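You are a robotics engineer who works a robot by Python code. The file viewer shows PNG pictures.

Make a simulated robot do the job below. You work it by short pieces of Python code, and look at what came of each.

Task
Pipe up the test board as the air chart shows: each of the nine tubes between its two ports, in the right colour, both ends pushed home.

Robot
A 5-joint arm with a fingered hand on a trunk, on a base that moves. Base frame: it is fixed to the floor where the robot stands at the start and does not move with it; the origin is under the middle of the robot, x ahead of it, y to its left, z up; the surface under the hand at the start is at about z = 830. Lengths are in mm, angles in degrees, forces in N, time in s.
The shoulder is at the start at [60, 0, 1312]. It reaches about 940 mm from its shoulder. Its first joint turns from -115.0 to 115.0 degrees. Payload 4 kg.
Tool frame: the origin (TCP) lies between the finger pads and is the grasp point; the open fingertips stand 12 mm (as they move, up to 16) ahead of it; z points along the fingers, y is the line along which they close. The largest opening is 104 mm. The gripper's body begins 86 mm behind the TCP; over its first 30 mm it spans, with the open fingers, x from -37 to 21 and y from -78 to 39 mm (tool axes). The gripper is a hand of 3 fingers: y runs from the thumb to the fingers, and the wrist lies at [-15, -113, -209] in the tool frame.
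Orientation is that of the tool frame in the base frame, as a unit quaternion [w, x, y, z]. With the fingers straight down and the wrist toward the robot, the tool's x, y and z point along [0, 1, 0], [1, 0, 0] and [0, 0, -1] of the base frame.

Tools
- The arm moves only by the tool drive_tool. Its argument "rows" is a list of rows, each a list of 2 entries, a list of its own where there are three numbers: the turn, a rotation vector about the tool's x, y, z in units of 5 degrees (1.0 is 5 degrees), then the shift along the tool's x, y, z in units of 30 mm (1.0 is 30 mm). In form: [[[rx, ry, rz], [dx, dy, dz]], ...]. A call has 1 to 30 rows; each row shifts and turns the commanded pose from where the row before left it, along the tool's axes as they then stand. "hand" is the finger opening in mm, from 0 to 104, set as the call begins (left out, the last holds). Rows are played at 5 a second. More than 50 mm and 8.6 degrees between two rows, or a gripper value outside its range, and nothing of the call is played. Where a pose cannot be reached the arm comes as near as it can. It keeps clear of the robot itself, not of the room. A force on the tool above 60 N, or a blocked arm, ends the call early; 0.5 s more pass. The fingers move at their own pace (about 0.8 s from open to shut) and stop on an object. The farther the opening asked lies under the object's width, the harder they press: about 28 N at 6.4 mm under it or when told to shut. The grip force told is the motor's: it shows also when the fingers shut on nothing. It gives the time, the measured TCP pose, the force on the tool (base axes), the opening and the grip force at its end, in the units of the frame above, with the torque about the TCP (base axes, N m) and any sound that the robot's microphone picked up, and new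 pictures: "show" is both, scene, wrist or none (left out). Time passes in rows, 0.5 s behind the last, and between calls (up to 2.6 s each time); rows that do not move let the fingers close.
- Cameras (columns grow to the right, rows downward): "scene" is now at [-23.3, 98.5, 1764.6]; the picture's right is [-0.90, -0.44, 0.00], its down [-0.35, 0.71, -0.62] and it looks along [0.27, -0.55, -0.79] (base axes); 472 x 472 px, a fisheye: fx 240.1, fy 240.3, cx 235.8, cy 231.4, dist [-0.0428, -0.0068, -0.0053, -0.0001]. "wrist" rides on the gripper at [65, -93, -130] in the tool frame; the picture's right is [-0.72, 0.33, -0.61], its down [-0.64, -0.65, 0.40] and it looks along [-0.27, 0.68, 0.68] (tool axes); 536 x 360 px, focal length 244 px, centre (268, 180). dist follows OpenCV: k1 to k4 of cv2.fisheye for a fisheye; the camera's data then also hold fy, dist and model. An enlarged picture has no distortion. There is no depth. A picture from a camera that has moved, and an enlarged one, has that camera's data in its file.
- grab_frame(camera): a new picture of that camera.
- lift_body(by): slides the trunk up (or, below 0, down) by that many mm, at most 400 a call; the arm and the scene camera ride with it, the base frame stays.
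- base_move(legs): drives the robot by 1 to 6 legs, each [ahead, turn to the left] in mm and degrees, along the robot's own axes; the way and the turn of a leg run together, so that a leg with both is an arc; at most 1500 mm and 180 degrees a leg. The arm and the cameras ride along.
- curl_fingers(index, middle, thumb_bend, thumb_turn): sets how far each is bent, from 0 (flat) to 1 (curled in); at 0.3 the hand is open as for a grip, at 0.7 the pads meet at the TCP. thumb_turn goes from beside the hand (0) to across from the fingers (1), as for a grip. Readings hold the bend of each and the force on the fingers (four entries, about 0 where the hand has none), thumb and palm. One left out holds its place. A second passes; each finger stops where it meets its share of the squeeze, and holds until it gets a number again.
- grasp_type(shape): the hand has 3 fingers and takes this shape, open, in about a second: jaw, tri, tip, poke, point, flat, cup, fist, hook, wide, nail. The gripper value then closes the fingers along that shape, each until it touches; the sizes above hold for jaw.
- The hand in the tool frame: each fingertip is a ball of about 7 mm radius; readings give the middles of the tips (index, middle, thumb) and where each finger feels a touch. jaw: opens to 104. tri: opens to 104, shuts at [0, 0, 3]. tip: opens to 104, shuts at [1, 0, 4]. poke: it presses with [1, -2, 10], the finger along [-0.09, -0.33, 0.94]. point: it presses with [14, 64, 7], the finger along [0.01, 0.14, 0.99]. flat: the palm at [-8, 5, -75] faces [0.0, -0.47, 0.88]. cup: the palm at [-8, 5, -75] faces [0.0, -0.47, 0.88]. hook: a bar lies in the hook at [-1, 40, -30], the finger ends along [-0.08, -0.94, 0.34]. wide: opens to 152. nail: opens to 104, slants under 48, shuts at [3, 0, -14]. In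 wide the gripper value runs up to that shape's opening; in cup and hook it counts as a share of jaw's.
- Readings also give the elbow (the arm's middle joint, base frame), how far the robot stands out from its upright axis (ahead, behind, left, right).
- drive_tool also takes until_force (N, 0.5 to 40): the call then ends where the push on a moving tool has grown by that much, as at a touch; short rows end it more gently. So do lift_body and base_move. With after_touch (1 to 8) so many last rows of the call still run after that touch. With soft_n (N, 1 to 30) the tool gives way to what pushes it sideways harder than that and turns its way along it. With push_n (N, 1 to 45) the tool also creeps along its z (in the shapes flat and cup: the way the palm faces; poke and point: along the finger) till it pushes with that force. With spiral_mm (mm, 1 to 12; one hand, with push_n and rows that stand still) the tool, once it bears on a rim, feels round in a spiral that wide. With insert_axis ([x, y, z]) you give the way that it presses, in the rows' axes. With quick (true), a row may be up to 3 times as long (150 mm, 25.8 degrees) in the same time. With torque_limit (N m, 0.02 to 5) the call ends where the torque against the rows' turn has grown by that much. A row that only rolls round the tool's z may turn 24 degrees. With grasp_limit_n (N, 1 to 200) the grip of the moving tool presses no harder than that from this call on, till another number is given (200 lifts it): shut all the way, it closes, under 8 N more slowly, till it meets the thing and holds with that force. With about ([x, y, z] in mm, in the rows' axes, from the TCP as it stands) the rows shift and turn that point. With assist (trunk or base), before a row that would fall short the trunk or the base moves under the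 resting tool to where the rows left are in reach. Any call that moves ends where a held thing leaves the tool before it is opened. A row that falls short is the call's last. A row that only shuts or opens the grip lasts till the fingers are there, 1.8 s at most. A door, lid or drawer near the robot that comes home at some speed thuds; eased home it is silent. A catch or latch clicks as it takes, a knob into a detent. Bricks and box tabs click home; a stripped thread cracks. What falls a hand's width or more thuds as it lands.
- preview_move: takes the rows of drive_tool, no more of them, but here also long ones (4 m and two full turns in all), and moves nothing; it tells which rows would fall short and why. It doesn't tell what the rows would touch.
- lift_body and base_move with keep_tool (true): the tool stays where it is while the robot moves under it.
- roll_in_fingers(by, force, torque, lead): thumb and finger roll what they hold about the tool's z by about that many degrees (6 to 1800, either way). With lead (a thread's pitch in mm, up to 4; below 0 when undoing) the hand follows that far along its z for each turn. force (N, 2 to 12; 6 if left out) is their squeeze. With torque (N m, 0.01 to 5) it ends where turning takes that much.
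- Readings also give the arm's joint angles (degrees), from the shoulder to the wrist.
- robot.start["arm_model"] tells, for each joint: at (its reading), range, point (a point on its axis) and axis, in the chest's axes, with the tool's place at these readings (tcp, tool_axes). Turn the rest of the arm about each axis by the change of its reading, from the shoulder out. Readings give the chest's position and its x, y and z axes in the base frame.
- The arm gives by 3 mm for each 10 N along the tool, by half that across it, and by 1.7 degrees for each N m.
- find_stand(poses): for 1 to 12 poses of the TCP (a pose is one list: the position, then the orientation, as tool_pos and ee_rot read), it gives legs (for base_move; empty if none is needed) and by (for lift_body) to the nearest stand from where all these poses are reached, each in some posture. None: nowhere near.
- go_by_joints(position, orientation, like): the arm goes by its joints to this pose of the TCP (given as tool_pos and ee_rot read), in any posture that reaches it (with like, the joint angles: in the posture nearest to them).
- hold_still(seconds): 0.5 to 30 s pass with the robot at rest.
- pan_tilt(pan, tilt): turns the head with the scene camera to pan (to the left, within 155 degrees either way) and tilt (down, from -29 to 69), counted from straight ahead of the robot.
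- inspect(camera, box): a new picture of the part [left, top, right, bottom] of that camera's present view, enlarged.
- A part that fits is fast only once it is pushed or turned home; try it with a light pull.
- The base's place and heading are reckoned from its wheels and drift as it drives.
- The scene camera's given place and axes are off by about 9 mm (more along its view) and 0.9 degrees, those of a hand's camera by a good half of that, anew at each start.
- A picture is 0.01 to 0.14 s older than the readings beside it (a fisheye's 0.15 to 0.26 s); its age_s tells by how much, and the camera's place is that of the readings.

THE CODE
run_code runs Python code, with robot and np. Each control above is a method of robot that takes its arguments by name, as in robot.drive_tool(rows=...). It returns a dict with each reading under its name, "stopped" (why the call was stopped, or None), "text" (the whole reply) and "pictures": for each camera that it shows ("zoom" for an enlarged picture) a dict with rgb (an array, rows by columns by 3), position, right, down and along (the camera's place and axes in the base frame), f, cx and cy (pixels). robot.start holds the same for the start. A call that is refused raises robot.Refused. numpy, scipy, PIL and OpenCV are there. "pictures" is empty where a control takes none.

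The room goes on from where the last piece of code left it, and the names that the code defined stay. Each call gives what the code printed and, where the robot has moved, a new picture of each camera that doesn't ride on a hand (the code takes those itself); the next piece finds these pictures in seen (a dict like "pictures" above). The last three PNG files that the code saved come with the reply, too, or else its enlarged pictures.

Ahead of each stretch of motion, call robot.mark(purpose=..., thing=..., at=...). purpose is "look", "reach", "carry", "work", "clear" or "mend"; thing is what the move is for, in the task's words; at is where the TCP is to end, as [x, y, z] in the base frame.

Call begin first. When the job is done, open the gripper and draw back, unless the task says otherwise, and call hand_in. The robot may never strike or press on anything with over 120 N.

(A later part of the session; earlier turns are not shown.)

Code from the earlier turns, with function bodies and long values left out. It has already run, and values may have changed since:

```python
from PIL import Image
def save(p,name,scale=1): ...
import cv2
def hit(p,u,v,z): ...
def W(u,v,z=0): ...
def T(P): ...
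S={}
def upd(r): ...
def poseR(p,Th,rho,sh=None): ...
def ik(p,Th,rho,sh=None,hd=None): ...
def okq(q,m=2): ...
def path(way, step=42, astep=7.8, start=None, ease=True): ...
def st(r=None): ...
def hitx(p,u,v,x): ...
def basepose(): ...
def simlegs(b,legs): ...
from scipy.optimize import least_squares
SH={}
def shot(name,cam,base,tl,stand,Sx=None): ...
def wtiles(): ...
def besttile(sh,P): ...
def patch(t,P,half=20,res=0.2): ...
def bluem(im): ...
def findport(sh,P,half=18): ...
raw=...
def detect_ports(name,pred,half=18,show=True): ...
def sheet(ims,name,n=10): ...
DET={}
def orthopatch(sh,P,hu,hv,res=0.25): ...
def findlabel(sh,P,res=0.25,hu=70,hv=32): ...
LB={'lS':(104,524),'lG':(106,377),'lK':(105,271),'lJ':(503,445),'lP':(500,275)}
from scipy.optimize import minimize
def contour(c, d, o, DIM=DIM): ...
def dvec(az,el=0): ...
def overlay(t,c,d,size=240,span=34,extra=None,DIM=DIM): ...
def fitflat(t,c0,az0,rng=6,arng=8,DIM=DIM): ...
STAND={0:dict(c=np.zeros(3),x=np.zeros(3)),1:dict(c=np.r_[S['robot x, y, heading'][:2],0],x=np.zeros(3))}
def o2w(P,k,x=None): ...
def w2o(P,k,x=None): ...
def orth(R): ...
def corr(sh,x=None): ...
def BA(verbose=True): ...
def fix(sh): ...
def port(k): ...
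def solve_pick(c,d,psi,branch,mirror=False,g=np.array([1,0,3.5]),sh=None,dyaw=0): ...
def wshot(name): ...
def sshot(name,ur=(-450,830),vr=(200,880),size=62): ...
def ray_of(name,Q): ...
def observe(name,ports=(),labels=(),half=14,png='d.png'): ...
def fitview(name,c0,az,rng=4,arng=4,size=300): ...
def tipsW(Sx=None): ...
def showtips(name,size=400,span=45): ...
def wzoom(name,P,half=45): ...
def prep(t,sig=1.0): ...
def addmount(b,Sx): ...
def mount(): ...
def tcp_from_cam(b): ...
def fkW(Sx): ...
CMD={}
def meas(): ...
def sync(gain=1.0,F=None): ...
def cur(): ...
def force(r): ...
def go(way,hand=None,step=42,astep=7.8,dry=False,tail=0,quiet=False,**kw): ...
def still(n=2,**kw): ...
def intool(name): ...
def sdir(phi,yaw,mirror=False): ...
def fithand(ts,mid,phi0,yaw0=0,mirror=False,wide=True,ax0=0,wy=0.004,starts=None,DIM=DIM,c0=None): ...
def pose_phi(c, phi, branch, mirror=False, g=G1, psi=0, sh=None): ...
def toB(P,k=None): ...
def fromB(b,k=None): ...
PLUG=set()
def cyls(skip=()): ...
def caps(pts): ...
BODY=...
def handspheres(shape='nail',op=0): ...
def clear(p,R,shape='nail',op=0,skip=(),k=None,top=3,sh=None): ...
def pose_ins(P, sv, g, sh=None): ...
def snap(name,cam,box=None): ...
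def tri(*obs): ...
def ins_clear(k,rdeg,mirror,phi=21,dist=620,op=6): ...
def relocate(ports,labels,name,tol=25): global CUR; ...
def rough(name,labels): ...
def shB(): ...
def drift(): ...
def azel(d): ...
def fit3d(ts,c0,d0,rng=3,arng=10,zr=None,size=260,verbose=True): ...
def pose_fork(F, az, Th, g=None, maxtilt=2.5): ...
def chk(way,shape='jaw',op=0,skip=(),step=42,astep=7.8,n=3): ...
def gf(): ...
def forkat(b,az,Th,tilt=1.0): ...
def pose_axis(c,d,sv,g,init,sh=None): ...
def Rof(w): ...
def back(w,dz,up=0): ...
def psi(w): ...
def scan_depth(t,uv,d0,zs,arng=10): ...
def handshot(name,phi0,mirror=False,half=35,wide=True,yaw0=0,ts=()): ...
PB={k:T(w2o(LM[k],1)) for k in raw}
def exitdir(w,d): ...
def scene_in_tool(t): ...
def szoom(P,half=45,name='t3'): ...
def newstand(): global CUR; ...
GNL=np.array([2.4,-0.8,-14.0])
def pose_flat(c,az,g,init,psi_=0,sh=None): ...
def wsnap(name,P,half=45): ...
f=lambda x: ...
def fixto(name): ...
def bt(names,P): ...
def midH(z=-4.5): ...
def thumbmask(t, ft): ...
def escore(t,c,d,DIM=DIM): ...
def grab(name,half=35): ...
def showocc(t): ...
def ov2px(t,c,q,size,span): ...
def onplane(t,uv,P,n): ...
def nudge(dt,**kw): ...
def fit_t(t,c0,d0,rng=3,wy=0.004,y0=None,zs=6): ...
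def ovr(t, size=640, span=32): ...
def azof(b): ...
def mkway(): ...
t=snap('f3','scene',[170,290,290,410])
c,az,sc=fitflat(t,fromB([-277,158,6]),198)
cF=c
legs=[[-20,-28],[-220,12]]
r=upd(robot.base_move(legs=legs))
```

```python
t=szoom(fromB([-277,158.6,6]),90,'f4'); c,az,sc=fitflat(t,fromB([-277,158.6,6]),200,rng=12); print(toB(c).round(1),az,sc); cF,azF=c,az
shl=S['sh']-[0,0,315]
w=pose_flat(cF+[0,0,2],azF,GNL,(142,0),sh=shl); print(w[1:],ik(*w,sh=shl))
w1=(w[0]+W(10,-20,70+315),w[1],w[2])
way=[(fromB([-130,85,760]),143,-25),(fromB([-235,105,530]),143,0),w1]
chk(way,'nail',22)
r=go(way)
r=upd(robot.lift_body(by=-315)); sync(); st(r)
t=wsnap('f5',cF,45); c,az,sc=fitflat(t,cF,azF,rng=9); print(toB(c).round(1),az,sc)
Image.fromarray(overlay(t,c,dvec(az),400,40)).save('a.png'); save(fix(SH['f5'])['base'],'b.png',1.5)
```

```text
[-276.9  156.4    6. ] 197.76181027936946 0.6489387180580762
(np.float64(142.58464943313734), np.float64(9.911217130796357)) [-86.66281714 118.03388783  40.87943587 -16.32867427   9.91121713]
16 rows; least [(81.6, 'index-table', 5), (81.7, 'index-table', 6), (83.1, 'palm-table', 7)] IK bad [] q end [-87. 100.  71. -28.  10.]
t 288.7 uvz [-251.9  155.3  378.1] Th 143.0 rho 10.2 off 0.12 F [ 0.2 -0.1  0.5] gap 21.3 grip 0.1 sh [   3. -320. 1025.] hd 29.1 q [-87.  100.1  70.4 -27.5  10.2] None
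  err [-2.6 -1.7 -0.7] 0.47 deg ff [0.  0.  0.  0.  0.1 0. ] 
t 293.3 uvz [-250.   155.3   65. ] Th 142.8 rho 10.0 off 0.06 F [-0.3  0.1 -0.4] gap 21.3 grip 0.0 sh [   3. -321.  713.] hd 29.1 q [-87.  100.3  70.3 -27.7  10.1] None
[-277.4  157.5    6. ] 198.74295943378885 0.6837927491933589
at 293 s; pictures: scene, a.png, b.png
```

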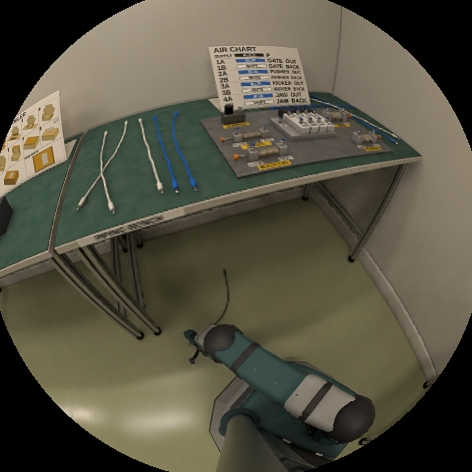

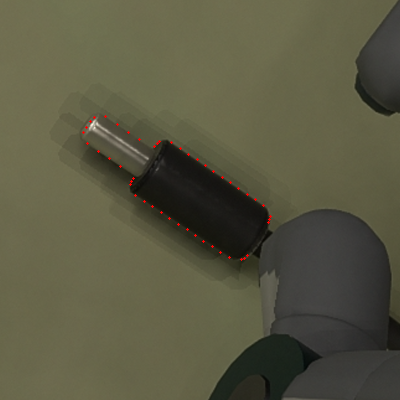

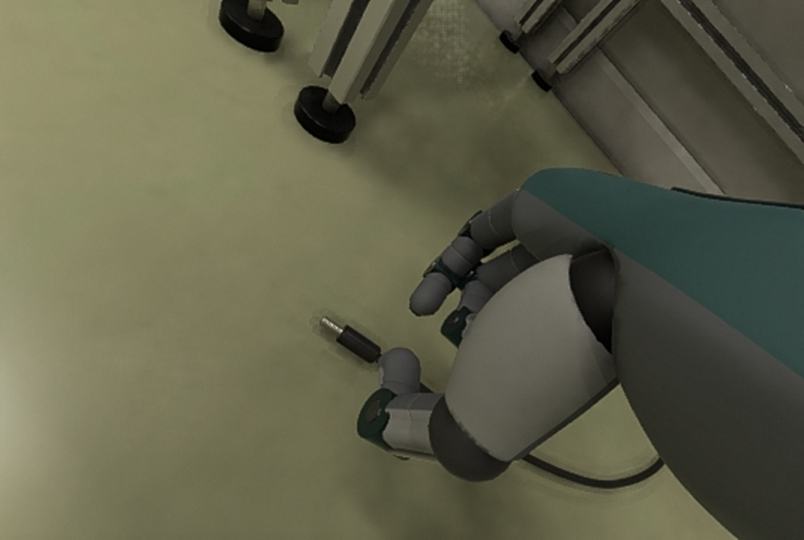

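```python
cF,azF=c,az
wP=pose_flat(cF+[0,0,2]-dvec(azF)*2.5,azF,GNL,(142,0)); sv=Rof(wP).T@dvec(azF); print(wP[1:],sv.round(2),T(wP[0]))
def axw(b,az,el,init,sv=sv): return pose_axis(fromB(b),dvec(az,el),sv,GNL,init)
way=[(wP[0]+[0,0,22],wP[1],wP[2])]; ini=wP[1:]
for b,az_,el in [((-266,148,110),197,28),((-232,142,270),190,58),((-170,148,480),170,76),((-110,150,700),130,80),((-70,165,900),110,78),((-55,260,985),95,72),((-55,400,950),95,66),((-55,515,893),95,62)]:
    w=axw(b,az_,el,ini); ini=w[1:]; way.append(w); print(b,np.round(w[1:],0),ik(*w))
wayL=way
p0=CMD['p'].copy();R0=CMD['R'].copy(); CMD['p'],CMD['R']=wP[0],Rof(wP); Sp,SR=S['p'].copy(),S['R'].copy(); S['p'],S['R']=wP[0],Rof(wP)
chk(way,'nail',0,step=44)
Z,ps=path(way,44,start=np.r_[wP[0],wP[1],wP[2]])
for z,(p,R) in zip(Z,ps):
    q=ik(z[:3],z[3],z[4]); print(toB(p).round(0),z[3:].round(0),None if q is None else q.round(0),clear(p,R,'nail',0,top=1))
CMD['p'],CMD['R']=p0,R0; S['p'],S['R']=Sp,SR
```

```text
(np.float64(142.70042329460753), np.float64(8.423923517033328)) [1.   0.   0.09] [-256.91347394  179.00434748   -6.1577632 ]
(-266, 148, 110) [95. 32.] [-85.17581024 123.55690037  51.94506945 -80.55220404  31.66253427]
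(-232, 142, 270) [92. 62.] [-81.79480402  97.59432091  92.83345343 -98.45449436  61.62521622]
(-170, 148, 480) [92. 80.] [ -75.37604361   63.83250891  127.92218423 -100.02497261   80.31795102]
(-110, 150, 700) [94. 88.] [-68.85985368  16.07765416 146.72720072 -68.3868195   87.77116443]
(-70, 165, 900) [97. 90.] [-64.14558588 -14.73392983 133.66707439 -21.50155934  89.62552799]
(-55, 260, 985) [104.  92.] [-62.01057045  -3.17354621 104.49637276   2.57194686  91.86617667]
(-55, 400, 950) [110.  91.] [-61.48913138  21.98146704  74.7824389   13.10547335  91.27316555]
(-55, 515, 893) [114.  91.] [-61.19077033  51.33371277  33.15431507  29.3631676   90.85578854]
37 rows; least [(24.7, 'palm-gate', 36), (26.5, 'palm-gate', 35), (28.0, 'index-table', 24)] IK bad [21, 22] q end [-61.  51.  33.  29.  91.]
[-274.  160.   16.] [143.   8.] [-86. 113.  49. -19.   8.] [('wrist-KB', 298.4)]
[-274.  159.   44.] [136.  10.] [-86. 108.  60. -31.  10.] [('wrist-KB', 301.1)]
[-274.  159.   53.] [129.  13.] [-86. 108.  63. -43.  13.] [('palm-KB', 301.3)]
[-274.  159.   60.] [122.  15.] [-86. 111.  63. -52.  15.] [('palm-KB', 298.8)]
[-274.  159.   65.] [115.  18.] [-86. 114.  61. -61.  18.] [('palm-KB', 296.7)]
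[-273.  158.   71.] [107.  21.] [-86. 118.  57. -68.  21.] [('palm-KB', 294.7)]
[-273.  158.   80.] [101.  25.] [-85. 122.  53. -74.  25.] [('palm-KB', 292.4)]
[-273.  157.   97.] [95. 31.] [-85. 124.  51. -80.  31.] [('palm-KB', 288.8)]
[-269.  156.  130.] [94. 38.] [-85. 118.  61. -85.  38.] [('palm-KB', 281.8)]
[-262.  154.  168.] [93. 46.] [-84. 112.  71. -90.  46.] [('palm-KB', 273.6)]
[-254.  152.  209.] [92. 53.] [-83. 106.  81. -94.  53.] [('palm-KB', 265.6)]
[-244.  151.  252.] [92. 60.] [-82.  99.  90. -98.  60.] [('palm-KB', 258.5)]
[-234.  150.  295.] [92. 65.] [ -81.   93.   99. -100.   65.] [('palm-KB', 251.7)]
[-222.  151.  337.] [92. 70.] [ -80.   86.  107. -101.   70.] [('palm-KB', 243.7)]
[-210.  153.  379.] [92. 74.] [ -78.   80.  114. -102.   74.] [('palm-KB', 234.5)]
[-197.  155.  421.] [92. 77.] [ -77.   73.  120. -102.   77.] [('palm-KB', 225.4)]
[-184.  157.  463.] [92. 80.] [ -76.   66.  126. -101.   80.] [('index-KB', 215.6)]
[-172.  157.  505.] [92. 82.] [-75.  59. 132. -98.  82.] [('index-KB', 206.1)]
[-160.  157.  547.] [92. 84.] [-73.  50. 137. -95.  84.] [('index-KB', 197.5)]
[-147.  157.  589.] [93. 85.] [-72.  41. 141. -89.  85.] [('index-table', 166.9)]
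[-136.  157.  631.] [93. 86.] [-71.  31. 144. -82.  86.] [('index-table', 128.3)]
[-125.  159.  674.] [94. 87.] [-69.  21. 146. -74.  87.] [('index-table', 90.6)]
[-115.  161.  716.] [95. 88.] [-68.  12. 147. -64.  88.] [('index-table', 54.3)]
[-107.  164.  759.] [95. 88.] [-67.   3. 146. -53.  88.] [('index-table', 30.4)]
[-100.  166.  803.] [96. 89.] [-67.  -4. 143. -43.  89.] [('index-table', 28.0)]
[-92. 170. 846.] [96. 89.] [-66. -10. 140. -33.  89.] [('index-table', 30.3)]
[-81. 174. 888.] [97. 90.] [-64. -14. 135. -23.  90.] [('middle-table', 58.1)]
[-71. 190. 927.] [99. 90.] [-63. -15. 127. -14.  90.] [('middle-table', 82.9)]
[-67. 221. 958.] [101.  91.] [-63. -11. 118.  -6.  91.] [('middle-table', 107.9)]
[-64. 259. 979.] [103.  92.] [-62.  -5. 107.   1.  92.] [('middle-kicker', 108.8)]
[-62. 302. 977.] [105.  92.] [-62.   2.  98.   5.  92.] [('middle-kicker', 94.6)]
[-62. 345. 966.] [107.  92.] [-62.  10.  89.   8.  92.] [('palm-KB', 77.3)]
[-63. 386. 952.] [109.  91.] [-62.  17.  80.  11.  91.] [('palm-KB', 63.2)]
[-63. 428. 937.] [111.  91.] [-61.  26.  70.  15.  91.] [('middle-gate', 58.0)]
[-63. 468. 919.] [112.  91.] [-61.  34.  58.  19.  91.] [('palm-GB', 40.6)]
[-63. 506. 898.] [113.  91.] [-61.  45.  44.  25.  91.] [('palm-gate', 26.5)]
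[-63. 524. 886.] [114.  91.] [-61.  51.  33.  29.  91.] [('palm-gate', 24.7)]
at 293 s; pictures: none, as the robot has not moved
```

```python
way=[(wP[0]+[0,0,22],wP[1],wP[2]),(fromB([-268,148,110]),133,32),(fromB([-240,145,270]),114,60),(fromB([-190,152,480]),101,80),(fromB([-135,160,700]),98,88),(fromB([-80,168,900]),99,90)]+wayL[-3:]
p0=CMD['p'].copy();R0=CMD['R'].copy(); CMD['p'],CMD['R']=wP[0],Rof(wP); Sp,SR=S['p'].copy(),S['R'].copy(); S['p'],S['R']=wP[0],Rof(wP)
chk(way,'nail',0,step=44)
Z,ps=path(way,44,start=np.r_[wP[0],wP[1],wP[2]]); ok=all(okq(ik(z[:3],z[3],z[4]),1) for z in Z)
for w in way: print(np.round(azel(Rof(w)@sv),0),end=' ')
CMD['p'],CMD['R']=p0,R0; S['p'],S['R']=Sp,SR
assert ok
wayL2=way
r=go([(wP[0]+[0,0,18],wP[1],wP[2]),(wP[0]+[0,0,2],wP[1],wP[2])],step=25)
t=wsnap('f6',cF,30); c,az,sc=fitflat(t,cF,azF,rng=4); print(toB(c).round(1),az,sc,'in tool',(S['R'].T@(c-S['p'])).round(1),S['fingertips'])
Image.fromarray(overlay(t,c,dvec(az),400,40)).save('a.png')
```

```text
34 rows; least [(24.7, 'palm-gate', 33), (26.5, 'palm-gate', 32), (32.0, 'index-table', 20)] IK bad [] q end [-61.  51.  33.  29.  91.]
[-161.    0.] [-179.   18.] [164.  47.] [147.  70.] [123.  77.] [107.  77.] [95. 72.] [95. 66.] [95. 62.] t 294.6 uvz [-258.2  179.8   -5.1] Th 142.6 rho 8.4 off -0.04 F [-0.3  0.1 -0.2] gap 21.3 grip 0.0 sh [   3. -321.  713.] hd 29.1 q [-86.5 118.8  39.1 -15.4   8.3] None
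  err [-0.4  1.2 -0.7] 0.17 deg ff [0.  0.1 0.  0.  0.  0.1] 
[-276.  157.    6.] 198.15479279474175 0.649252852614633 in tool [  2.5  -2.9 -10.9] [[  2.3  17.9 -14. ]
 [ -9.1  -3.5 -47.5]
 [  2.1 -17.7 -14.8]]
at 295 s; pictures: scene, a.png
```

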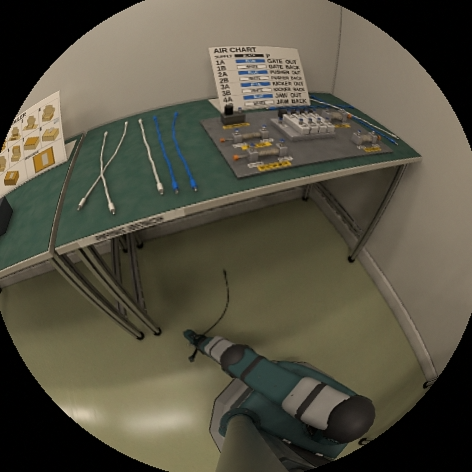

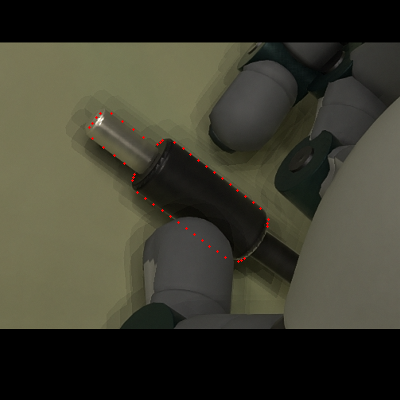

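```python
nudge([-2,-1.5,0],quiet=True)
dn=[float(x) for x in CMD['R'].T@np.array([0,0,-1.])]
still(3,push_n=3,insert_axis=dn)
still(4,hand=0,grasp_limit_n=7,push_n=3,insert_axis=dn)
if 4<S['finger_gap']<13:
    r=go([(CMD['p']+[0,0,10],wP[1],wP[2]),(CMD['p']+[0,0,26],wP[1],wP[2])]+wayL2[1:],step=44)
    print(S['fingertips'])
    b=robot.grab_frame(camera='scene')['pictures']['scene']; save(b,'a.png',2)
```

```text
t 296.1 uvz [-254.3  180.8   -6.5] Th 142.6 rho 8.1 off 0.14 F [-1.6  0.   4. ] gap 22.4 grip 0.0 sh [   4. -321.  713.] hd 29.1 q [-86.4 119.4  38.2 -15.1   8.2] None
  meanF [ 0.3 -1.1  2.4] ff [0.6 0.  0.  0.1 3.6 0.1] tips [[2.8, 17.9, -14.0], [-9.1, -3.5, -47.5], [2.0, -19.6, -14.7]] [[3.0, 18.5, -6.5], None, [-1.3, -19.8, -8.6]]
t 297.4 uvz [-254.2  180.4   -6.6] Th 142.6 rho 8.1 off 0.04 F [ 0.2 -0.5  2. ] gap 8.8 grip 7.1 sh [   4. -321.  713.] hd 29.1 q [-86.4 119.3  38.5 -15.4   8.2] None
  meanF [-0.2  0.3  2.9] ff [3.8 0.1 0.1 0.  2.3 0.1] tips [[3.5, 8.4, -14.0], [-9.1, -4.0, -47.6], [1.4, -16.1, -15.7]] [[4.3, 6.1, -10.3], None, [2.2, -10.2, -14.3]]
t 305.4 uvz [-34.4 538.8 884.8] Th 113.8 rho 90.8 off -0.15 F [-1.1  0.7 -0.6] gap 5.1 grip 6.9 sh [   3. -321.  713.] hd 29.1 q [-61.3  51.6  32.9  29.3  90.8] None
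  err [ 1.7  0.6 -1.2] 0.19 deg ff [6.3 0.  0.1 0.  6.5 0. ] [[3.4, 2.9, -11.7], None, [1.3, -8.3, -13.9]]
[[  3.5   8.4 -14. ]
 [ -8.5  -1.6 -58.5]
 [  2.6 -13.  -14.7]]
at 306 s; pictures: scene, a.png
```

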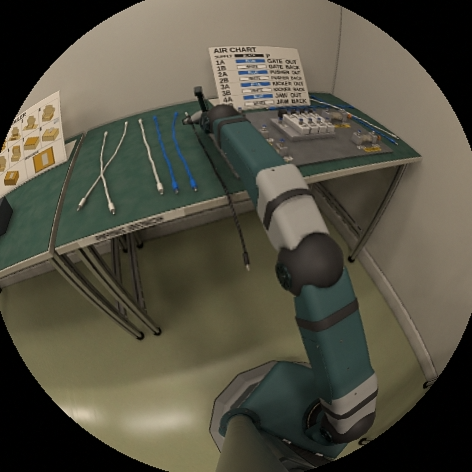

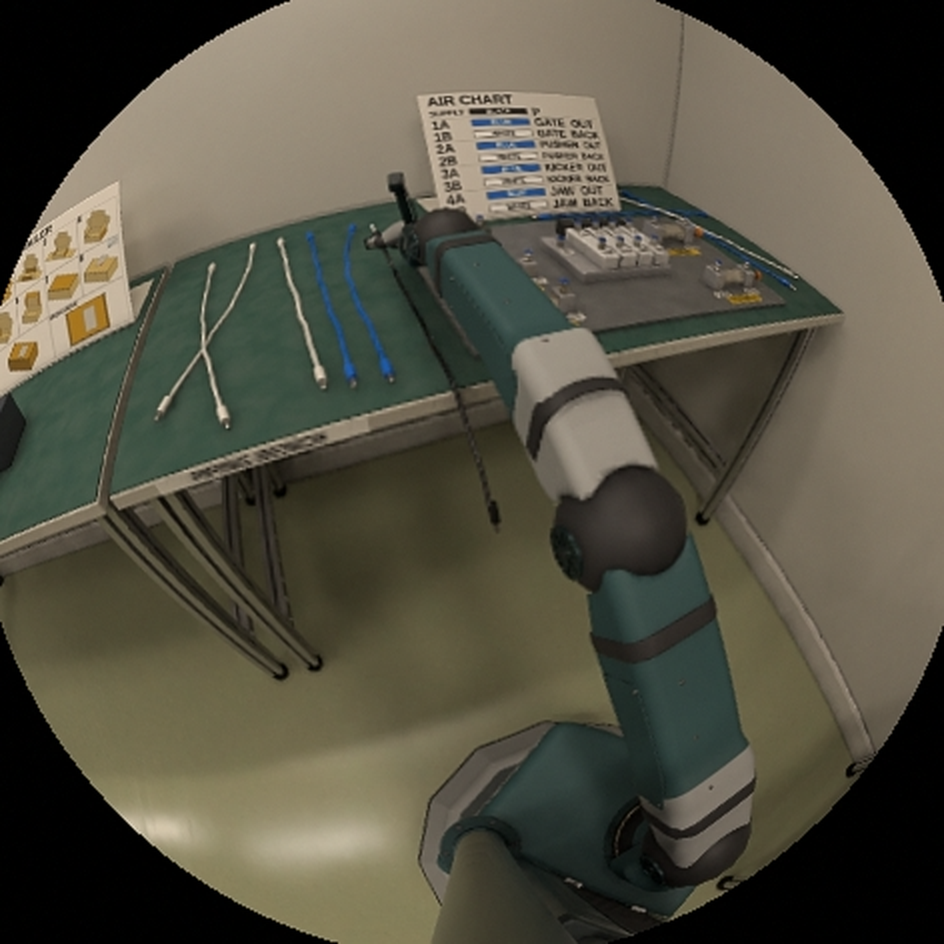

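```python
robot.mark(purpose='clear',thing='black tube',at=[float(x) for x in fromB([-40,470,960])])
still(4,hand=40)
p,th,rh=cur(); r=go([(p+W(0,-15,45),th,rh),(fromB([-30,400,975]),122,80)])
r=upd(robot.lift_body(by=400)); sync(); st(r)
b0=basepose(); b0[:2]+=(shB()-T(S['sh']))[:2]; b0[2]+=drift()
tgt=np.array([205-60*np.cos(np.radians(48)),-205-60*np.sin(np.radians(48)),48])
x=least_squares(lambda x:np.r_[(simlegs(b0,[[x[0],x[1]],[x[2],x[3]]])-tgt),0.05*(x[2]-30)],[200,-15,30,30]).x; print(b0,x)
b=robot.grab_frame(camera='scene')['pictures']['scene']; save(b,'a.png',2)
```

```text
t 308.1 uvz [-34.5 539.3 884.5] Th 113.6 rho 90.9 off -0.14 F [ 0.6 -0.2 -0.7] gap 40.6 grip 0.1 sh [   4. -321.  713.] hd 29.1 q [-61.3  51.5  33.2  28.9  90.9] None
  meanF [-0.2 -0.4 -0. ] ff [0.1 0.  0.  0.  0.1 0. ] tips [[1.3, 27.3, -14.0], [-8.8, -3.8, -47.5], [1.0, -27.7, -15.2]] 
t 309.8 uvz [ -5.  412.  972.6] Th 122.3 rho 80.1 off -0.13 F [ 0.  -0.3 -0.3] gap 40.6 grip 0.1 sh [   3. -321.  713.] hd 29.1 q [-58.9  26.   55.4  40.7  80.1] None
  err [ 1.  -1.  -1.9] 0.26 deg ff [0.  0.  0.1 0.  0.1 0. ] 
t 314.9 uvz [  -4.9  411.9 1373.3] Th 122.3 rho 80.0 off -0.02 F [-0.1  0.2 -0.2] gap 40.6 grip 0.2 sh [   2. -321. 1110.] hd 29.1 q [-58.9  26.3  54.5  41.4  80.1] None
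[ -53.07105864 -366.3842753    30.6505925 ] [217.9091646  -7.0045974  30.         24.3540049]
at 315 s; pictures: scene, a.png
```

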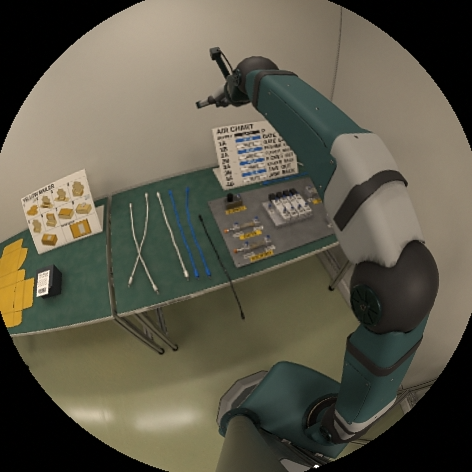

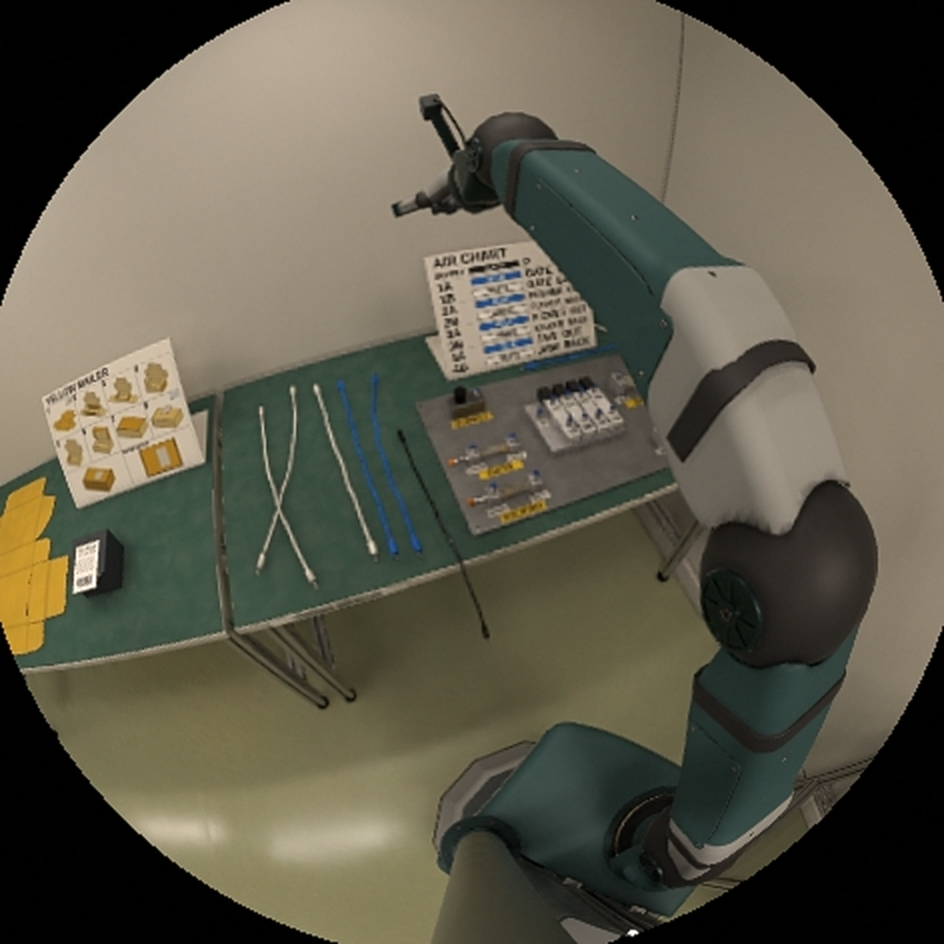

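```python
GP=np.array([-2.5,0.3,3.5])
def cyls(skip=()):
    c={'knob':(80,551,15,907)}
    for k,p in PB.items():
        if k in skip: continue
        c[k]=(p[0],p[1],7,p[2]+(26 if k in PLUG else 0))
        if k in PLUG: c[k+'t']=(p[0],p[1],3,p[2]+HT)
    return c
HT=105
def pose_pen(P,sv,g=GP,sh=None,init=None):
    def f(x):
        R=poseR(x[2:],x[0],x[1],sh)[0]; return np.r_[(R@sv)[:2]*100,x[2:]+R@g-P]
    x=least_squares(f,np.r_[(136,-35 if sv[0]>0 else 35) if init is None else init,P]).x; return x[2:],x[0],x[1]
def shfor(k,r,rad=680): return fromB([PB[k][0]-rad*np.cos(np.radians(r)),PB[k][1]-rad*np.sin(np.radians(r)),1150])
for mir in (0,1):
    sv=sdir(70,0,mir); sh=shfor('2A',90); w=pose_pen(port('2A')+[0,0,15.7],sv,sh=sh); R=poseR(*w,sh)[0]
    print('mirror',mir,np.round(w[1:],1),'x',np.round(azel(R[:,0])),'y',np.round(azel(R[:,1])),'z',np.round(azel(R[:,2])))
def table(k,plug,rs=(45,60,75,90,105,120,135),phi=70):
    global PLUG
    old=PLUG; PLUG=set(plug); out=''
    for mir in (0,1):
        sv=sdir(phi,0,mir); out+='\n   %s '%('M' if mir else 'N')
        for r_ in rs:
            sh=shfor(k,r_); w=pose_pen(port(k)+[0,0,15.7],sv,sh=sh); R=poseR(*w,sh)[0]; c=clear(w[0],R,'jaw',-6,skip=(k,),top=1)[0]; out+=' %d:%s %.0f |'%(r_,c[0],c[1])
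    PLUG=old; print(k,plug,out)
table('P',[]); table('SUPPLY',[]); table('1A',['P']); table('2A',['1A']); table('2A',['3A']); table('P',['1A']); table('2B',['1A','2A','3A','4A','1B']); table('2B',['1A','2A','3A','4A','3B']); table('2B',['1A','2A','1B']); table('GB',['GO']); table('GO',['GB']); table('JB',['JO']); table('JO',['JB'])
```

```text
mirror 0 [138.6  31.2] x [151.  20.] y [61.  0.] z [151. -70.]
mirror 1 [138.6 -31.2] x [-156.  -20.] y [114.   0.] z [ 24. -70.]
P [] 
   N  45:middle-valves 4 | 60:middle-valves 4 | 75:middle-1A 2 | 90:middle-1A 2 | 105:middle-solen 4 | 120:middle-solen 4 | 135:middle-solen 6 |
   M  45:middle-solen 9 | 60:middle-solen 8 | 75:middle-solen 9 | 90:middle-solen 12 | 105:thumb-valves 10 | 120:thumb-valves 8 | 135:thumb-valves 7 |
SUPPLY [] 
   N  45:thumb-knob 6 | 60:thumb-knob 7 | 75:thumb-knob 9 | 90:thumb-knob 12 | 105:index-knob 14 | 120:index-knob 11 | 135:index-knob 9 |
   M  45:thumb-knob 10 | 60:index-knob 11 | 75:index-knob 7 | 90:index-knob 5 | 105:index-knob 4 | 120:index-knob 4 | 135:index-knob 5 |
1A ['P'] 
   N  45:thumb-Pt 1 | 60:thumb-Pt 8 | 75:thumb-Pt 13 | 90:middle-solen 14 | 105:middle-solen 13 | 120:middle-solen 12 | 135:middle-solen 12 |
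   M  45:thumb-Pt -2 | 60:thumb-Pt 6 | 75:palm-Pt 8 | 90:index-Pt 1 | 105:index-Pt -6 | 120:index-Pt -10 | 135:middle-Pt -6 |
2A ['1A'] 
   N  45:thumb-1A 6 | 60:thumb-1A 10 | 75:thumb-1A 13 | 90:middle-solen 14 | 105:middle-solen 13 | 120:middle-solen 12 | 135:middle-solen 12 |
   M  45:palm-1At -17 | 60:palm-1At -15 | 75:palm-1At -10 | 90:palm-1At -14 | 105:palm-1At -12 | 120:palm-1At -11 | 135:palm-1At -4 |
2A ['3A'] 
   N  45:index-3At -5 | 60:palm-3At -11 | 75:palm-3At -14 | 90:palm-3At -12 | 105:palm-3At -10 | 120:palm-3At -18 | 135:palm-3At -20 |
   M  45:middle-3A 12 | 60:index-solen 12 | 75:index-solen 12 | 90:index-solen 13 | 105:index-1A 15 | 120:thumb-3A 13 | 135:thumb-3A 9 |
P ['1A'] 
   N  45:index-1At -5 | 60:palm-1At -8 | 75:palm-1At -13 | 90:palm-1At -17 | 105:palm-1At -22 | 120:palm-1At -18 | 135:palm-1At -21 |
   M  45:middle-solen 9 | 60:middle-solen 8 | 75:middle-solen 9 | 90:middle-solen 12 | 105:thumb-valves 10 | 120:thumb-valves 8 | 135:thumb-valves 7 |
2B ['1A', '2A', '3A', '4A', '1B'] 
   N  45:thumb-1B 6 | 60:thumb-1B 10 | 75:thumb-1B 13 | 90:middle-3B 15 | 105:middle-3B 17 | 120:index-1B 15 | 135:index-1B 13 |
   M  45:palm-1Bt -17 | 60:palm-1Bt -15 | 75:palm-1Bt -10 | 90:palm-1Bt -13 | 105:palm-1Bt -12 | 120:palm-1Bt -11 | 135:palm-1Bt -4 |
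2B ['1A', '2A', '3A', '4A', '3B'] 
   N  45:index-3Bt -5 | 60:palm-3Bt -11 | 75:palm-3Bt -14 | 90:palm-3Bt -12 | 105:palm-3Bt -10 | 120:palm-3Bt -18 | 135:palm-3Bt -20 |
   M  45:middle-3B 12 | 60:middle-3B 15 | 75:index-1B 18 | 90:index-1B 16 | 105:index-1B 15 | 120:thumb-3B 14 | 135:thumb-3B 9 |
2B ['1A', '2A', '1B'] 
   N  45:thumb-1B 6 | 60:thumb-1B 10 | 75:thumb-1B 13 | 90:middle-3B 15 | 105:middle-3B 17 | 120:index-1B 15 | 135:index-1B 13 |
   M  45:palm-1Bt -17 | 60:palm-1Bt -15 | 75:palm-1Bt -10 | 90:palm-1Bt -13 | 105:palm-1Bt -12 | 120:palm-1Bt -11 | 135:palm-1Bt -4 |
GB ['GO'] 
   N  45:middle-gate 25 | 60:middle-gate 25 | 75:middle-gate 25 | 90:palm-GOt 17 | 105:palm-GOt 13 | 120:palm-GOt 16 | 135:wrist-GOt 6 |
   M  45:index-gate 25 | 60:index-gate 25 | 75:index-gate 25 | 90:index-gate 25 | 105:index-gate 25 | 120:index-gate 25 | 135:index-gate 25 |
GO ['GB'] 
   N  45:middle-gate 25 | 60:middle-gate 25 | 75:middle-gate 25 | 90:middle-gate 25 | 105:middle-gate 25 | 120:middle-gate 25 | 135:middle-gate 25 |
   M  45:palm-GBt 22 | 60:index-gate 25 | 75:palm-GBt 22 | 90:palm-GBt 22 | 105:palm-GBt 25 | 120:index-gate 25 | 135:index-gate 25 |
JB ['JO'] 
   N  45:middle-jaw 26 | 60:middle-jaw 26 | 75:middle-jaw 26 | 90:middle-jaw 26 | 105:middle-jaw 26 | 120:middle-jaw 26 | 135:middle-jaw 26 |
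   M  45:thumb-JOt 23 | 60:index-jaw 26 | 75:palm-JOt 23 | 90:palm-JOt 23 | 105:palm-JOt 26 | 120:index-jaw 26 | 135:index-jaw 26 |
JO ['JB'] 
   N  45:middle-jaw 26 | 60:middle-jaw 26 | 75:palm-JBt 24 | 90:palm-JBt 16 | 105:palm-JBt 12 | 120:palm-JBt 15 | 135:wrist-JBt 5 |
   M  45:index-jaw 26 | 60:index-jaw 26 | 75:index-jaw 26 | 90:index-jaw 26 | 105:index-jaw 26 | 120:index-jaw 26 | 135:index-jaw 26 |
at 315 s; pictures: none, as the robot has not moved
```

```python
tA=szoom(fromB([-60,110,740]),130,'h1')
for k in ['s5']: DET.pop(k,None)
robot.mark(purpose='reach',thing='black tube',at=[float(x) for x in fromB([-55,100,720])])
r=upd(robot.base_move(legs=[[218,-7],[30,24]])); st(r); xs5=STAND[5]['x'].copy(); newstand()
sshot('s6'); rough('s6',list(LB)); observe('s6',list(raw),list(LB),half=8,png=None)
try: BA()
except Exception as e: print('BA',e)
print(STAND[5]['x'],xs5); STAND[5]['x']=xs5
print(shB(),drift(),basepose())
tB=szoom(fromB([-60,110,740]),130,'h2')
sheet([tA['rgb'],tB['rgb']],'a.png',2)
```

```text
t 318.1 uvz [  -9.4  501.1 1373.3] Th 122.1 rho 80.0 off 0.11 F [ 0.5  0.9 -0.1] gap 40.9 grip 0.1 sh [ 209. -198. 1111.] hd 45.5 q [-58.9  26.2  54.6  41.3  80. ] None
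miss lJ None
miss lP None
rough [ 1.15 -5.41  0.02] res 0.3
s6 {'SUPPLY': [0.1, -0.2], 'P': [-0.0, -0.2], '1A': [-0.0, -0.2], '2A': [0.0, -0.1], '3A': [-0.0, -0.2], '4A': [-0.0, 0.0], '1B': [0.1, -0.0], '2B': [0.1, 0.0], '3B': [-0.0, 0.1], '4B': [-0.0, 0.2], 'GB': [0.3, -0.6], 'GO': [0.2, -0.6], 'KB': [-0.2, 0.2], 'KO': [0.0, 0.2], 'lS': [0.0, -0.1], 'lG': [0.1, 0.1], 'lK': [-0.1, 0.0], 'lJ': None, 'lP': None}
scene [-11.37  -2.5  -12.72  -0.17  -0.23  -0.36] [0.77 0.78 1.02 0.04 0.05 0.06]
wrist [-1.52  0.65  9.28  0.09 -0.15 -0.32] [0.55 0.45 0.4  0.07 0.07 0.06]
{'valve': np.float64(900.7), 'lcyl': np.float64(886.0), 'rcyl': np.float64(892.9), 'board': np.float64(841.4), 'slv': np.float64(837.4), 'P': np.float64(876.7), 'SUPPLY': np.float64(892.4)} [0.7 0.6 0.5 0.5 0.9 0.5 0.6]
{1: [13.8, -15.27, 1.01], 2: [3.78, -15.12, 1.53], 3: [-4.48, -8.72, 2.51], 4: [6.95, -16.35, 1.84], 5: [-0.0, -0.0, -0.0], 6: [4.3, -14.29, 2.58]}
{'s2': (0.38, 1.26), 's1': (0.2, 0.48), 'w2': (0.25, 0.75), 'w0': (0.24, 0.34), 'w3': (0.25, 0.41), 'w4': (0.25, 0.42), 's3': (0.2, 0.37), 'w21': (0.24, 0.43), 's7': (0.22, 0.53), 's9': (0.15, 0.34), 's6': (0.17, 0.48)}
[-5.48038509e-09 -1.21639483e-07 -2.72595370e-16] [ -7.33957682 -10.355591     2.5629596 ]
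[ 206.67640187 -201.64692182 1111.39404   ] 1.5689323282835903 [ 166.90584766 -239.64786254   45.5       ]
at 318 s; pictures: scene, a.png
```

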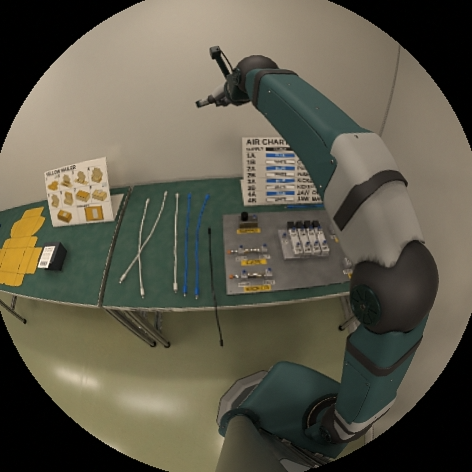

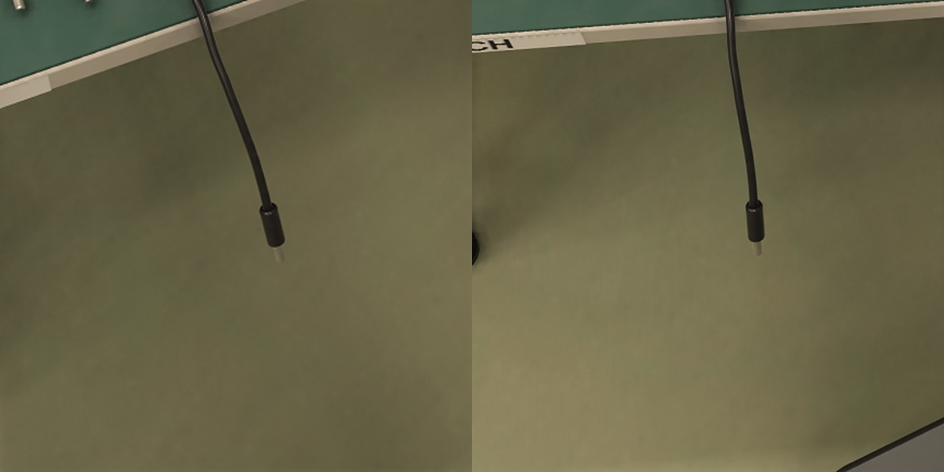

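```python
tA=fixto('h1')['tiles'][-1]; tB=fixto('h2')['tiles'][-1]
r1=tri((tA,(272,225)),(tB,(283,221))); r2=tri((tA,(280,261)),(tB,(287,255))); r3=tri((tA,(257,165)),(tB,(280,165))); print(r1,r2)
c0=r1[0] if isinstance(r1,tuple) else r1; c1=r2[0] if isinstance(r2,tuple) else r2
print(toB(c0),toB(c1),azel(c1-c0))
c,d,ims=fit3d([tA,tB],c0,dvec(275,-50),rng=4,arng=15); sheet(ims,'a.png',2)
cH,dH=c,d
for mir,ini in ((0,(170,40)),(0,(170,120)),(0,(170,-60)),(0,(230,180)),(1,(170,-30)),(1,(170,-120)),(1,(170,60))):
    sv=sdir(70,0,mir); w=pose_axis(cH-dH*3,dH,sv,GP,ini); R=Rof(w)
    print(mir,np.round(w[1:],0),'x',np.round(azel(R[:,0])),'y',np.round(azel(R[:,1])),'z',np.round(azel(R[:,2])),ik(*w),clear(w[0],R,'jaw',30,top=2))
```

```text
(array([115.84089601, -21.3916693 , 727.57405383]), [0.0, 0.0]) (array([102.24424389, -15.52258295, 699.42259674]), [0.5, 0.5])
[-39.41057147 103.8352934  727.57405383] [-38.75913401  89.04033639 699.42259674] (np.float64(-89.04776753928793), np.float64(-62.25303874115409))
B [-39.2 104.  727. ] az,el [-91.  -55.2] scores [np.float64(0.66), np.float64(0.73)]
0 [172.  59.] x [153.   6.] y [ 67. -33.] z [-127.  -56.] [-76.01113053  47.86475874 123.20202948   1.37765864  58.87791407] [('palm-table', 20.4), ('palm-board', 61.3)]
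0 [172.  59.] x [153.   6.] y [ 67. -33.] z [-127.  -56.] [-76.01113053  47.86475874 123.20202948   1.37765864  58.87791407] [('palm-table', 20.4), ('palm-board', 61.3)]
0 [ 244. -182.] x [40. -2.] y [-49.  27.] z [-54. -63.] [ -83.20088431   82.30221486   59.02634113  103.09280469 -182.37650666] [('cam-table', -45.1), ('cam-board', 62.2)]
0 [244. 178.] x [40. -2.] y [-49.  27.] z [-54. -63.] [-83.20088431  82.30221486  59.02634113 103.09280469 177.62349334] [('cam-table', -45.1), ('cam-board', 62.2)]
1 [172.  -0.] x [-144.   -0.] y [126. -29.] z [-54. -61.] [-79.79790721  48.73291316 117.95789138   5.46936987  -0.35911157] [('palm-table', 23.9), ('palm-board', 83.3)]
1 [172.  -0.] x [-144.   -0.] y [126. -29.] z [-54. -61.] [-79.79790721  48.73291316 117.95789138   5.46936987  -0.35911157] [('palm-table', 23.9), ('palm-board', 83.3)]
1 [172.  -0.] x [-144.   -0.] y [126. -29.] z [-54. -61.] [-79.79790721  48.73291316 117.95789138   5.46936987  -0.35911157] [('palm-table', 23.9), ('palm-board', 83.3)]
at 318 s; pictures: a.png
```

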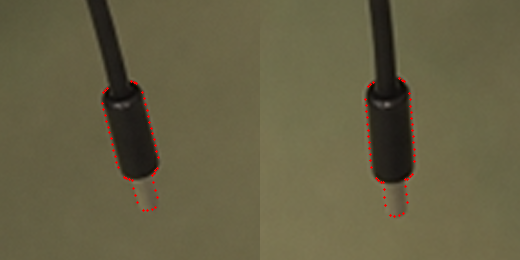

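```python
sv=sdir(67,0,0); wG=pose_axis(cH-dH*3,dH,sv,GP,(172,59)); RG=Rof(wG)
def side(w,dx,dz=0): R=Rof(w); return (w[0]-R[:,0]*dx-R[:,2]*dz,w[1],w[2])
w1=side(wG,40)
way=[(fromB([10,280,1150]),135,72),(fromB([25,120,930]),160,62),(side(wG,50)[0]+W(0,0,60),wG[1],wG[2]),w1]
chk(way,'jaw',34)
r=upd(robot.grasp_type(shape='jaw'))
r=go(way,hand=44)
tW=wsnap('h3',cH,40); tS=szoom(cH,45,'h4')
c,d,ims=fit3d([tW,tS],cH,dH,rng=4,arng=8); sheet(ims,'a.png',2); save(fix(SH['h3'])['base'],'b.png',1.5)
print('in tool',(S['R'].T@(c-S['p'])).round(1),(S['R'].T@d).round(2),S['fingertips'])
```

```text
20 rows; least [(45.6, 'palm-table', 19), (48.9, 'palm-table', 18), (56.3, 'palm-table', 17)] IK bad [] q end [-73.  47. 131.  -7.  62.]
t 323.6 uvz [  6.1  96.5 725.4] Th 171.1 rho 62.6 off -0.07 F [-0.4  0.4 -0.1] gap 43.9 grip 0.0 sh [ 209. -198. 1112.] hd 45.5 q [-72.7  47.3 130.9  -7.1  62.3] None
  err [ 1.1 -1.5 -0.7] 0.39 deg ff [0.1 0.1 0.1 0.1 0.  0. ] 
B [-39.8 103.8 726.1] az,el [-91.1 -54.1] scores [np.float64(0.7), np.float64(0.66)]
in tool [38.5 -1.2  6.3] [-0.42 -0.    0.91] [[  6.3  29.5   3.1]
 [-11.1  28.9   4. ]
 [  0.  -29.8   3. ]]
at 324 s; pictures: scene, a.png, b.png
```

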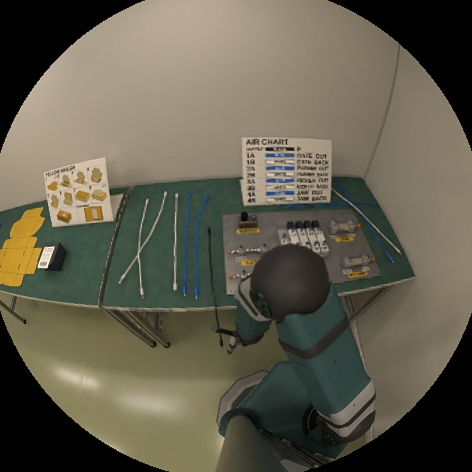

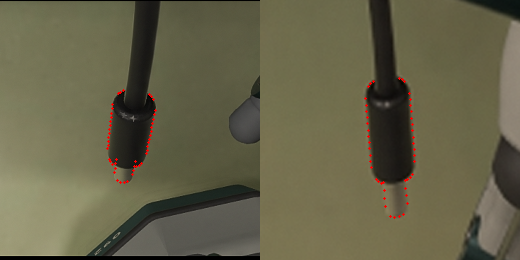

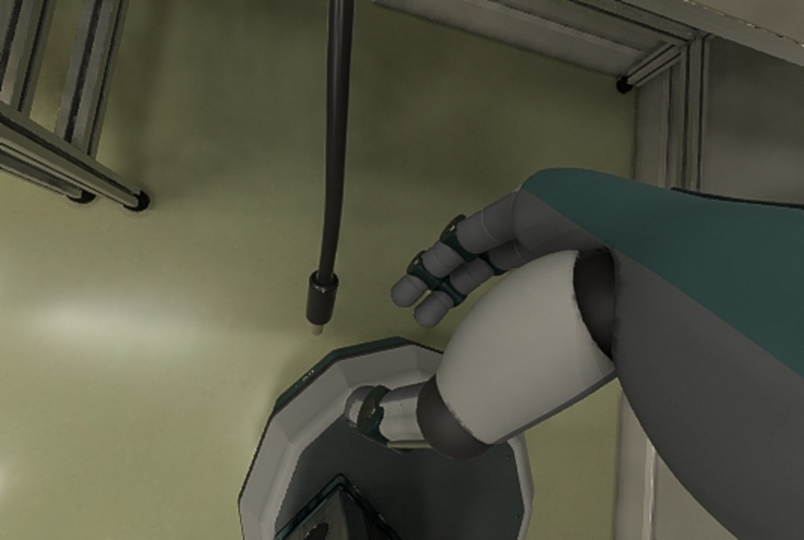

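```python
cH,dH=c,d
wG=pose_axis(cH-dH*3,dH,sv,GP,(172,59))
r=go([wG],hand=24,step=25)
tW=wsnap('h5',cH,40); tS=szoom(cH,45,'h6')
c,d,ims=fit3d([tW,tS],cH,dH,rng=3,arng=8); sheet(ims,'a.png',2); save(fix(SH['h5'])['base'],'b.png',1.5)
print('in tool',(S['R'].T@(c-S['p'])).round(1),(S['R'].T@d).round(2),S['fingertips'])
```

```text
t 324.5 uvz [-30.3 118.6 730.2] Th 172.0 rho 62.8 off 0.01 F [ 0.8  0.1 -0.7] gap 26.1 grip 1.6 sh [ 210. -198. 1111.] hd 45.5 q [-76.   47.7 123.7   0.7  62.8] None
  err [-1.   0.3 -0. ] 0.27 deg ff [0.  0.  0.  0.  0.1 0. ] 
B [-42.2 103.  728.9] az,el [-92.4 -52.3] scores [np.float64(0.67), np.float64(0.41)]
in tool [-2.1 -3.3  3.5] [-0.39 -0.04  0.92] [[  4.2  19.7   4.3]
 [-10.9  18.5   4.6]
 [  0.  -20.6   3.2]]
at 324 s; pictures: scene, a.png, b.png
```

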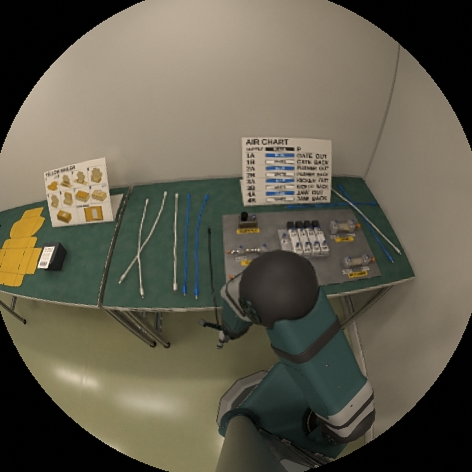

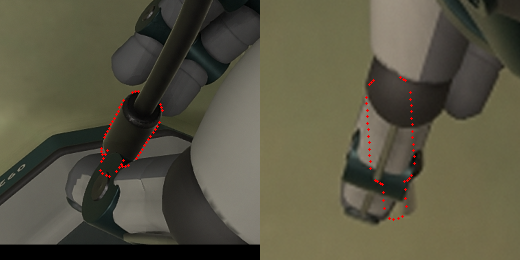

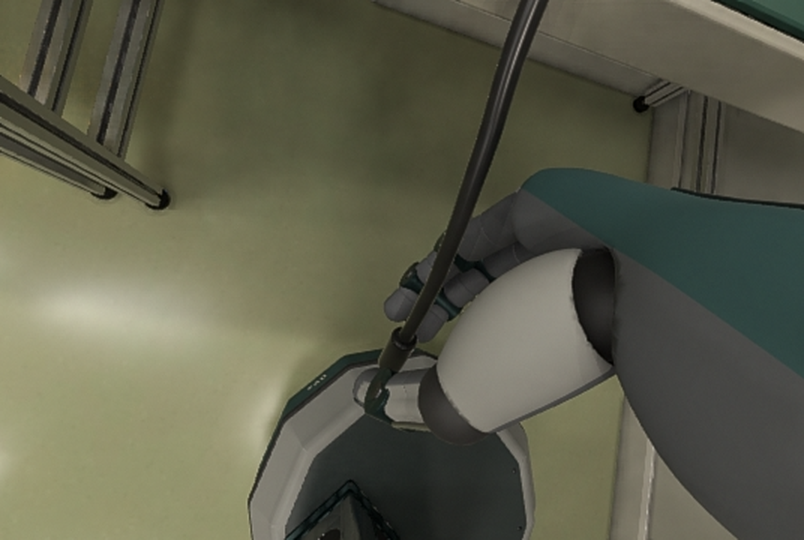

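```python
print('prior in tool',(S['R'].T@(cH-S['p'])).round(1),(S['R'].T@dH).round(2))
r=still(4,hand=0,grasp_limit_n=16)
def fit_p(t,c0,d0,rng=3,verbose=True):
    # sleeve in the tool frame from one hand-camera tile; the tripod fixes its y
    e1=np.cross(d0,[0,1,0]); e1/=np.linalg.norm(e1); e2=np.cross(d0,e1)
    def cd(x): d=d0+np.radians(x[3])*e1+np.radians(x[4])*e2; return c0+d0*x[0]+e1*x[1]+e2*x[2],d/np.linalg.norm(d)
    def f(x): c,d=cd(x); return -escore(t,c,d)+0.004*(x[2]/1.0)**2+0.002*(x[1]/1.5)**2
    k=t['f']/np.linalg.norm(c0-t['position']); prep(t,round(0.7*k,1))
    G=[(a,b,0,p_,y_) for a in np.arange(-6,6.1,1.5) for b in np.arange(-rng,rng+.1,1.0) for p_ in np.arange(-12,12.1,6) for y_ in (-8,0,8)]
    G=sorted(G,key=f)[:5]; prep(t,round(0.3*k,1))
    r=min([minimize(f,x,method='Nelder-Mead',options=dict(initial_simplex=np.array(x)+np.r_[np.zeros((1,5)),np.diag([1,.7,.5,3,3])],xatol=.03,fatol=1e-4,maxfev=500)) for x in G],key=lambda r:r.fun)
    c,d=cd(r.x)
    if verbose: print('c',c.round(1),'phi %.1f yaw %.1f'%(np.degrees(np.arctan2(d[2],abs(d[0]))),np.degrees(np.arcsin(d[1]))),'tip',(c+d*26).round(1),'score %.2f'%-r.fun)
    return c,d
t=grab('g1'); cT,dT=fit_p(t,GP+sv*3,sv); Image.fromarray(overlay(t,cT,dT,470,50)).save('a.png'); save(fix(SH['g1'])['base'],'b.png',1.5)
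```

```text
prior in tool [-4.2 -0.3  4.6] [-0.39 -0.    0.92]
t 326.4 uvz [-30.4 118.5 730.2] Th 171.9 rho 62.9 off 0.03 F [ 0.4 -0.1  0.2] gap 3.9 grip 11.0 sh [ 210. -198. 1111.] hd 45.5 q [-76.   47.7 123.8   0.6  62.8] None
  meanF [-0.2 -0.2  0. ] ff [2.3 6.2 0.1 0.  7.7 0. ] tips [[6.2, 1.1, 2.0], [-12.0, 8.4, 4.2], [2.5, -8.2, 1.4]] [[4.1, 3.4, 0.9], [-7.9, 5.2, 5.9], [-0.4, -3.7, 2.4]]
c [-3.2  0.3  0.9] phi 73.2 yaw -6.5 tip [-10.6  -2.6  25.6] score 0.49
at 327 s; pictures: scene, a.png, b.png
```

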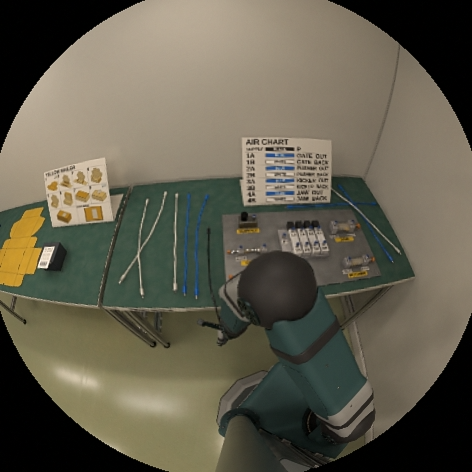

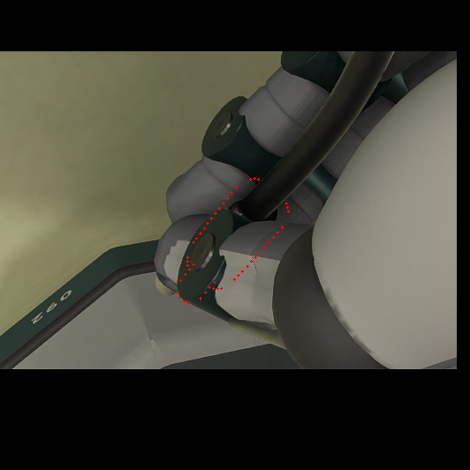

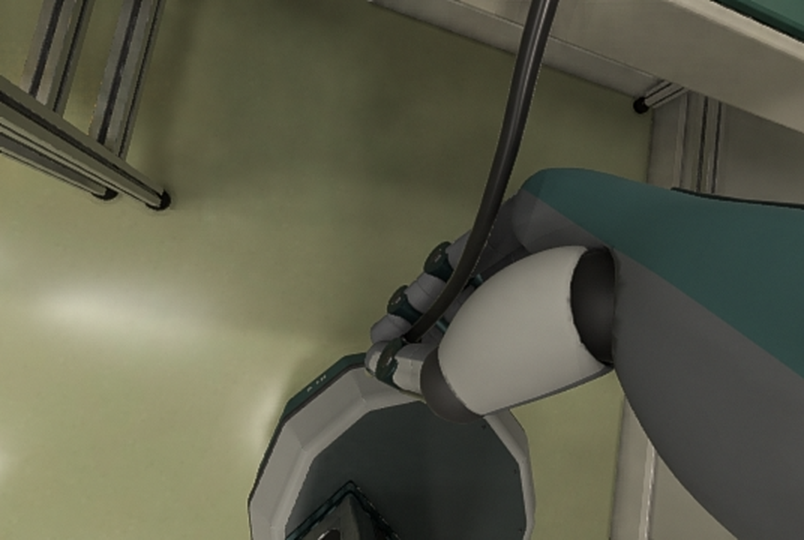

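```python
t=grab('g2',22); tS=szoom(S['p'],30,'g3')
sheet([cv2.resize(np.asarray(t['rgb']),(702,472)),np.asarray(tS['rgb'])] if 0 else [cv2.resize(np.asarray(tS['rgb']),(700,700))],'b.png',1); save(t,'a.png',2)
r=still(1)
```

```text
t 327.1 uvz [-30.4 118.6 730.2] Th 171.9 rho 62.9 off 0.03 F [-0.3 -0.7  0. ] gap 2.5 grip 13.4 sh [ 209. -198. 1111.] hd 45.5 q [-76.   47.7 123.8   0.6  62.8] None
  meanF [-0.3  0.5 -0.1] ff [5.1 8.2 0.1 0.  9.3 0. ] tips [[6.7, 0.5, 3.0], [-12.0, 8.4, 4.2], [2.5, -8.2, 1.4]] [[3.0, 3.1, 3.9], [-7.6, 5.1, 4.4], [-0.3, -2.6, 1.4]]
at 327 s; pictures: scene, b.png, a.png
```

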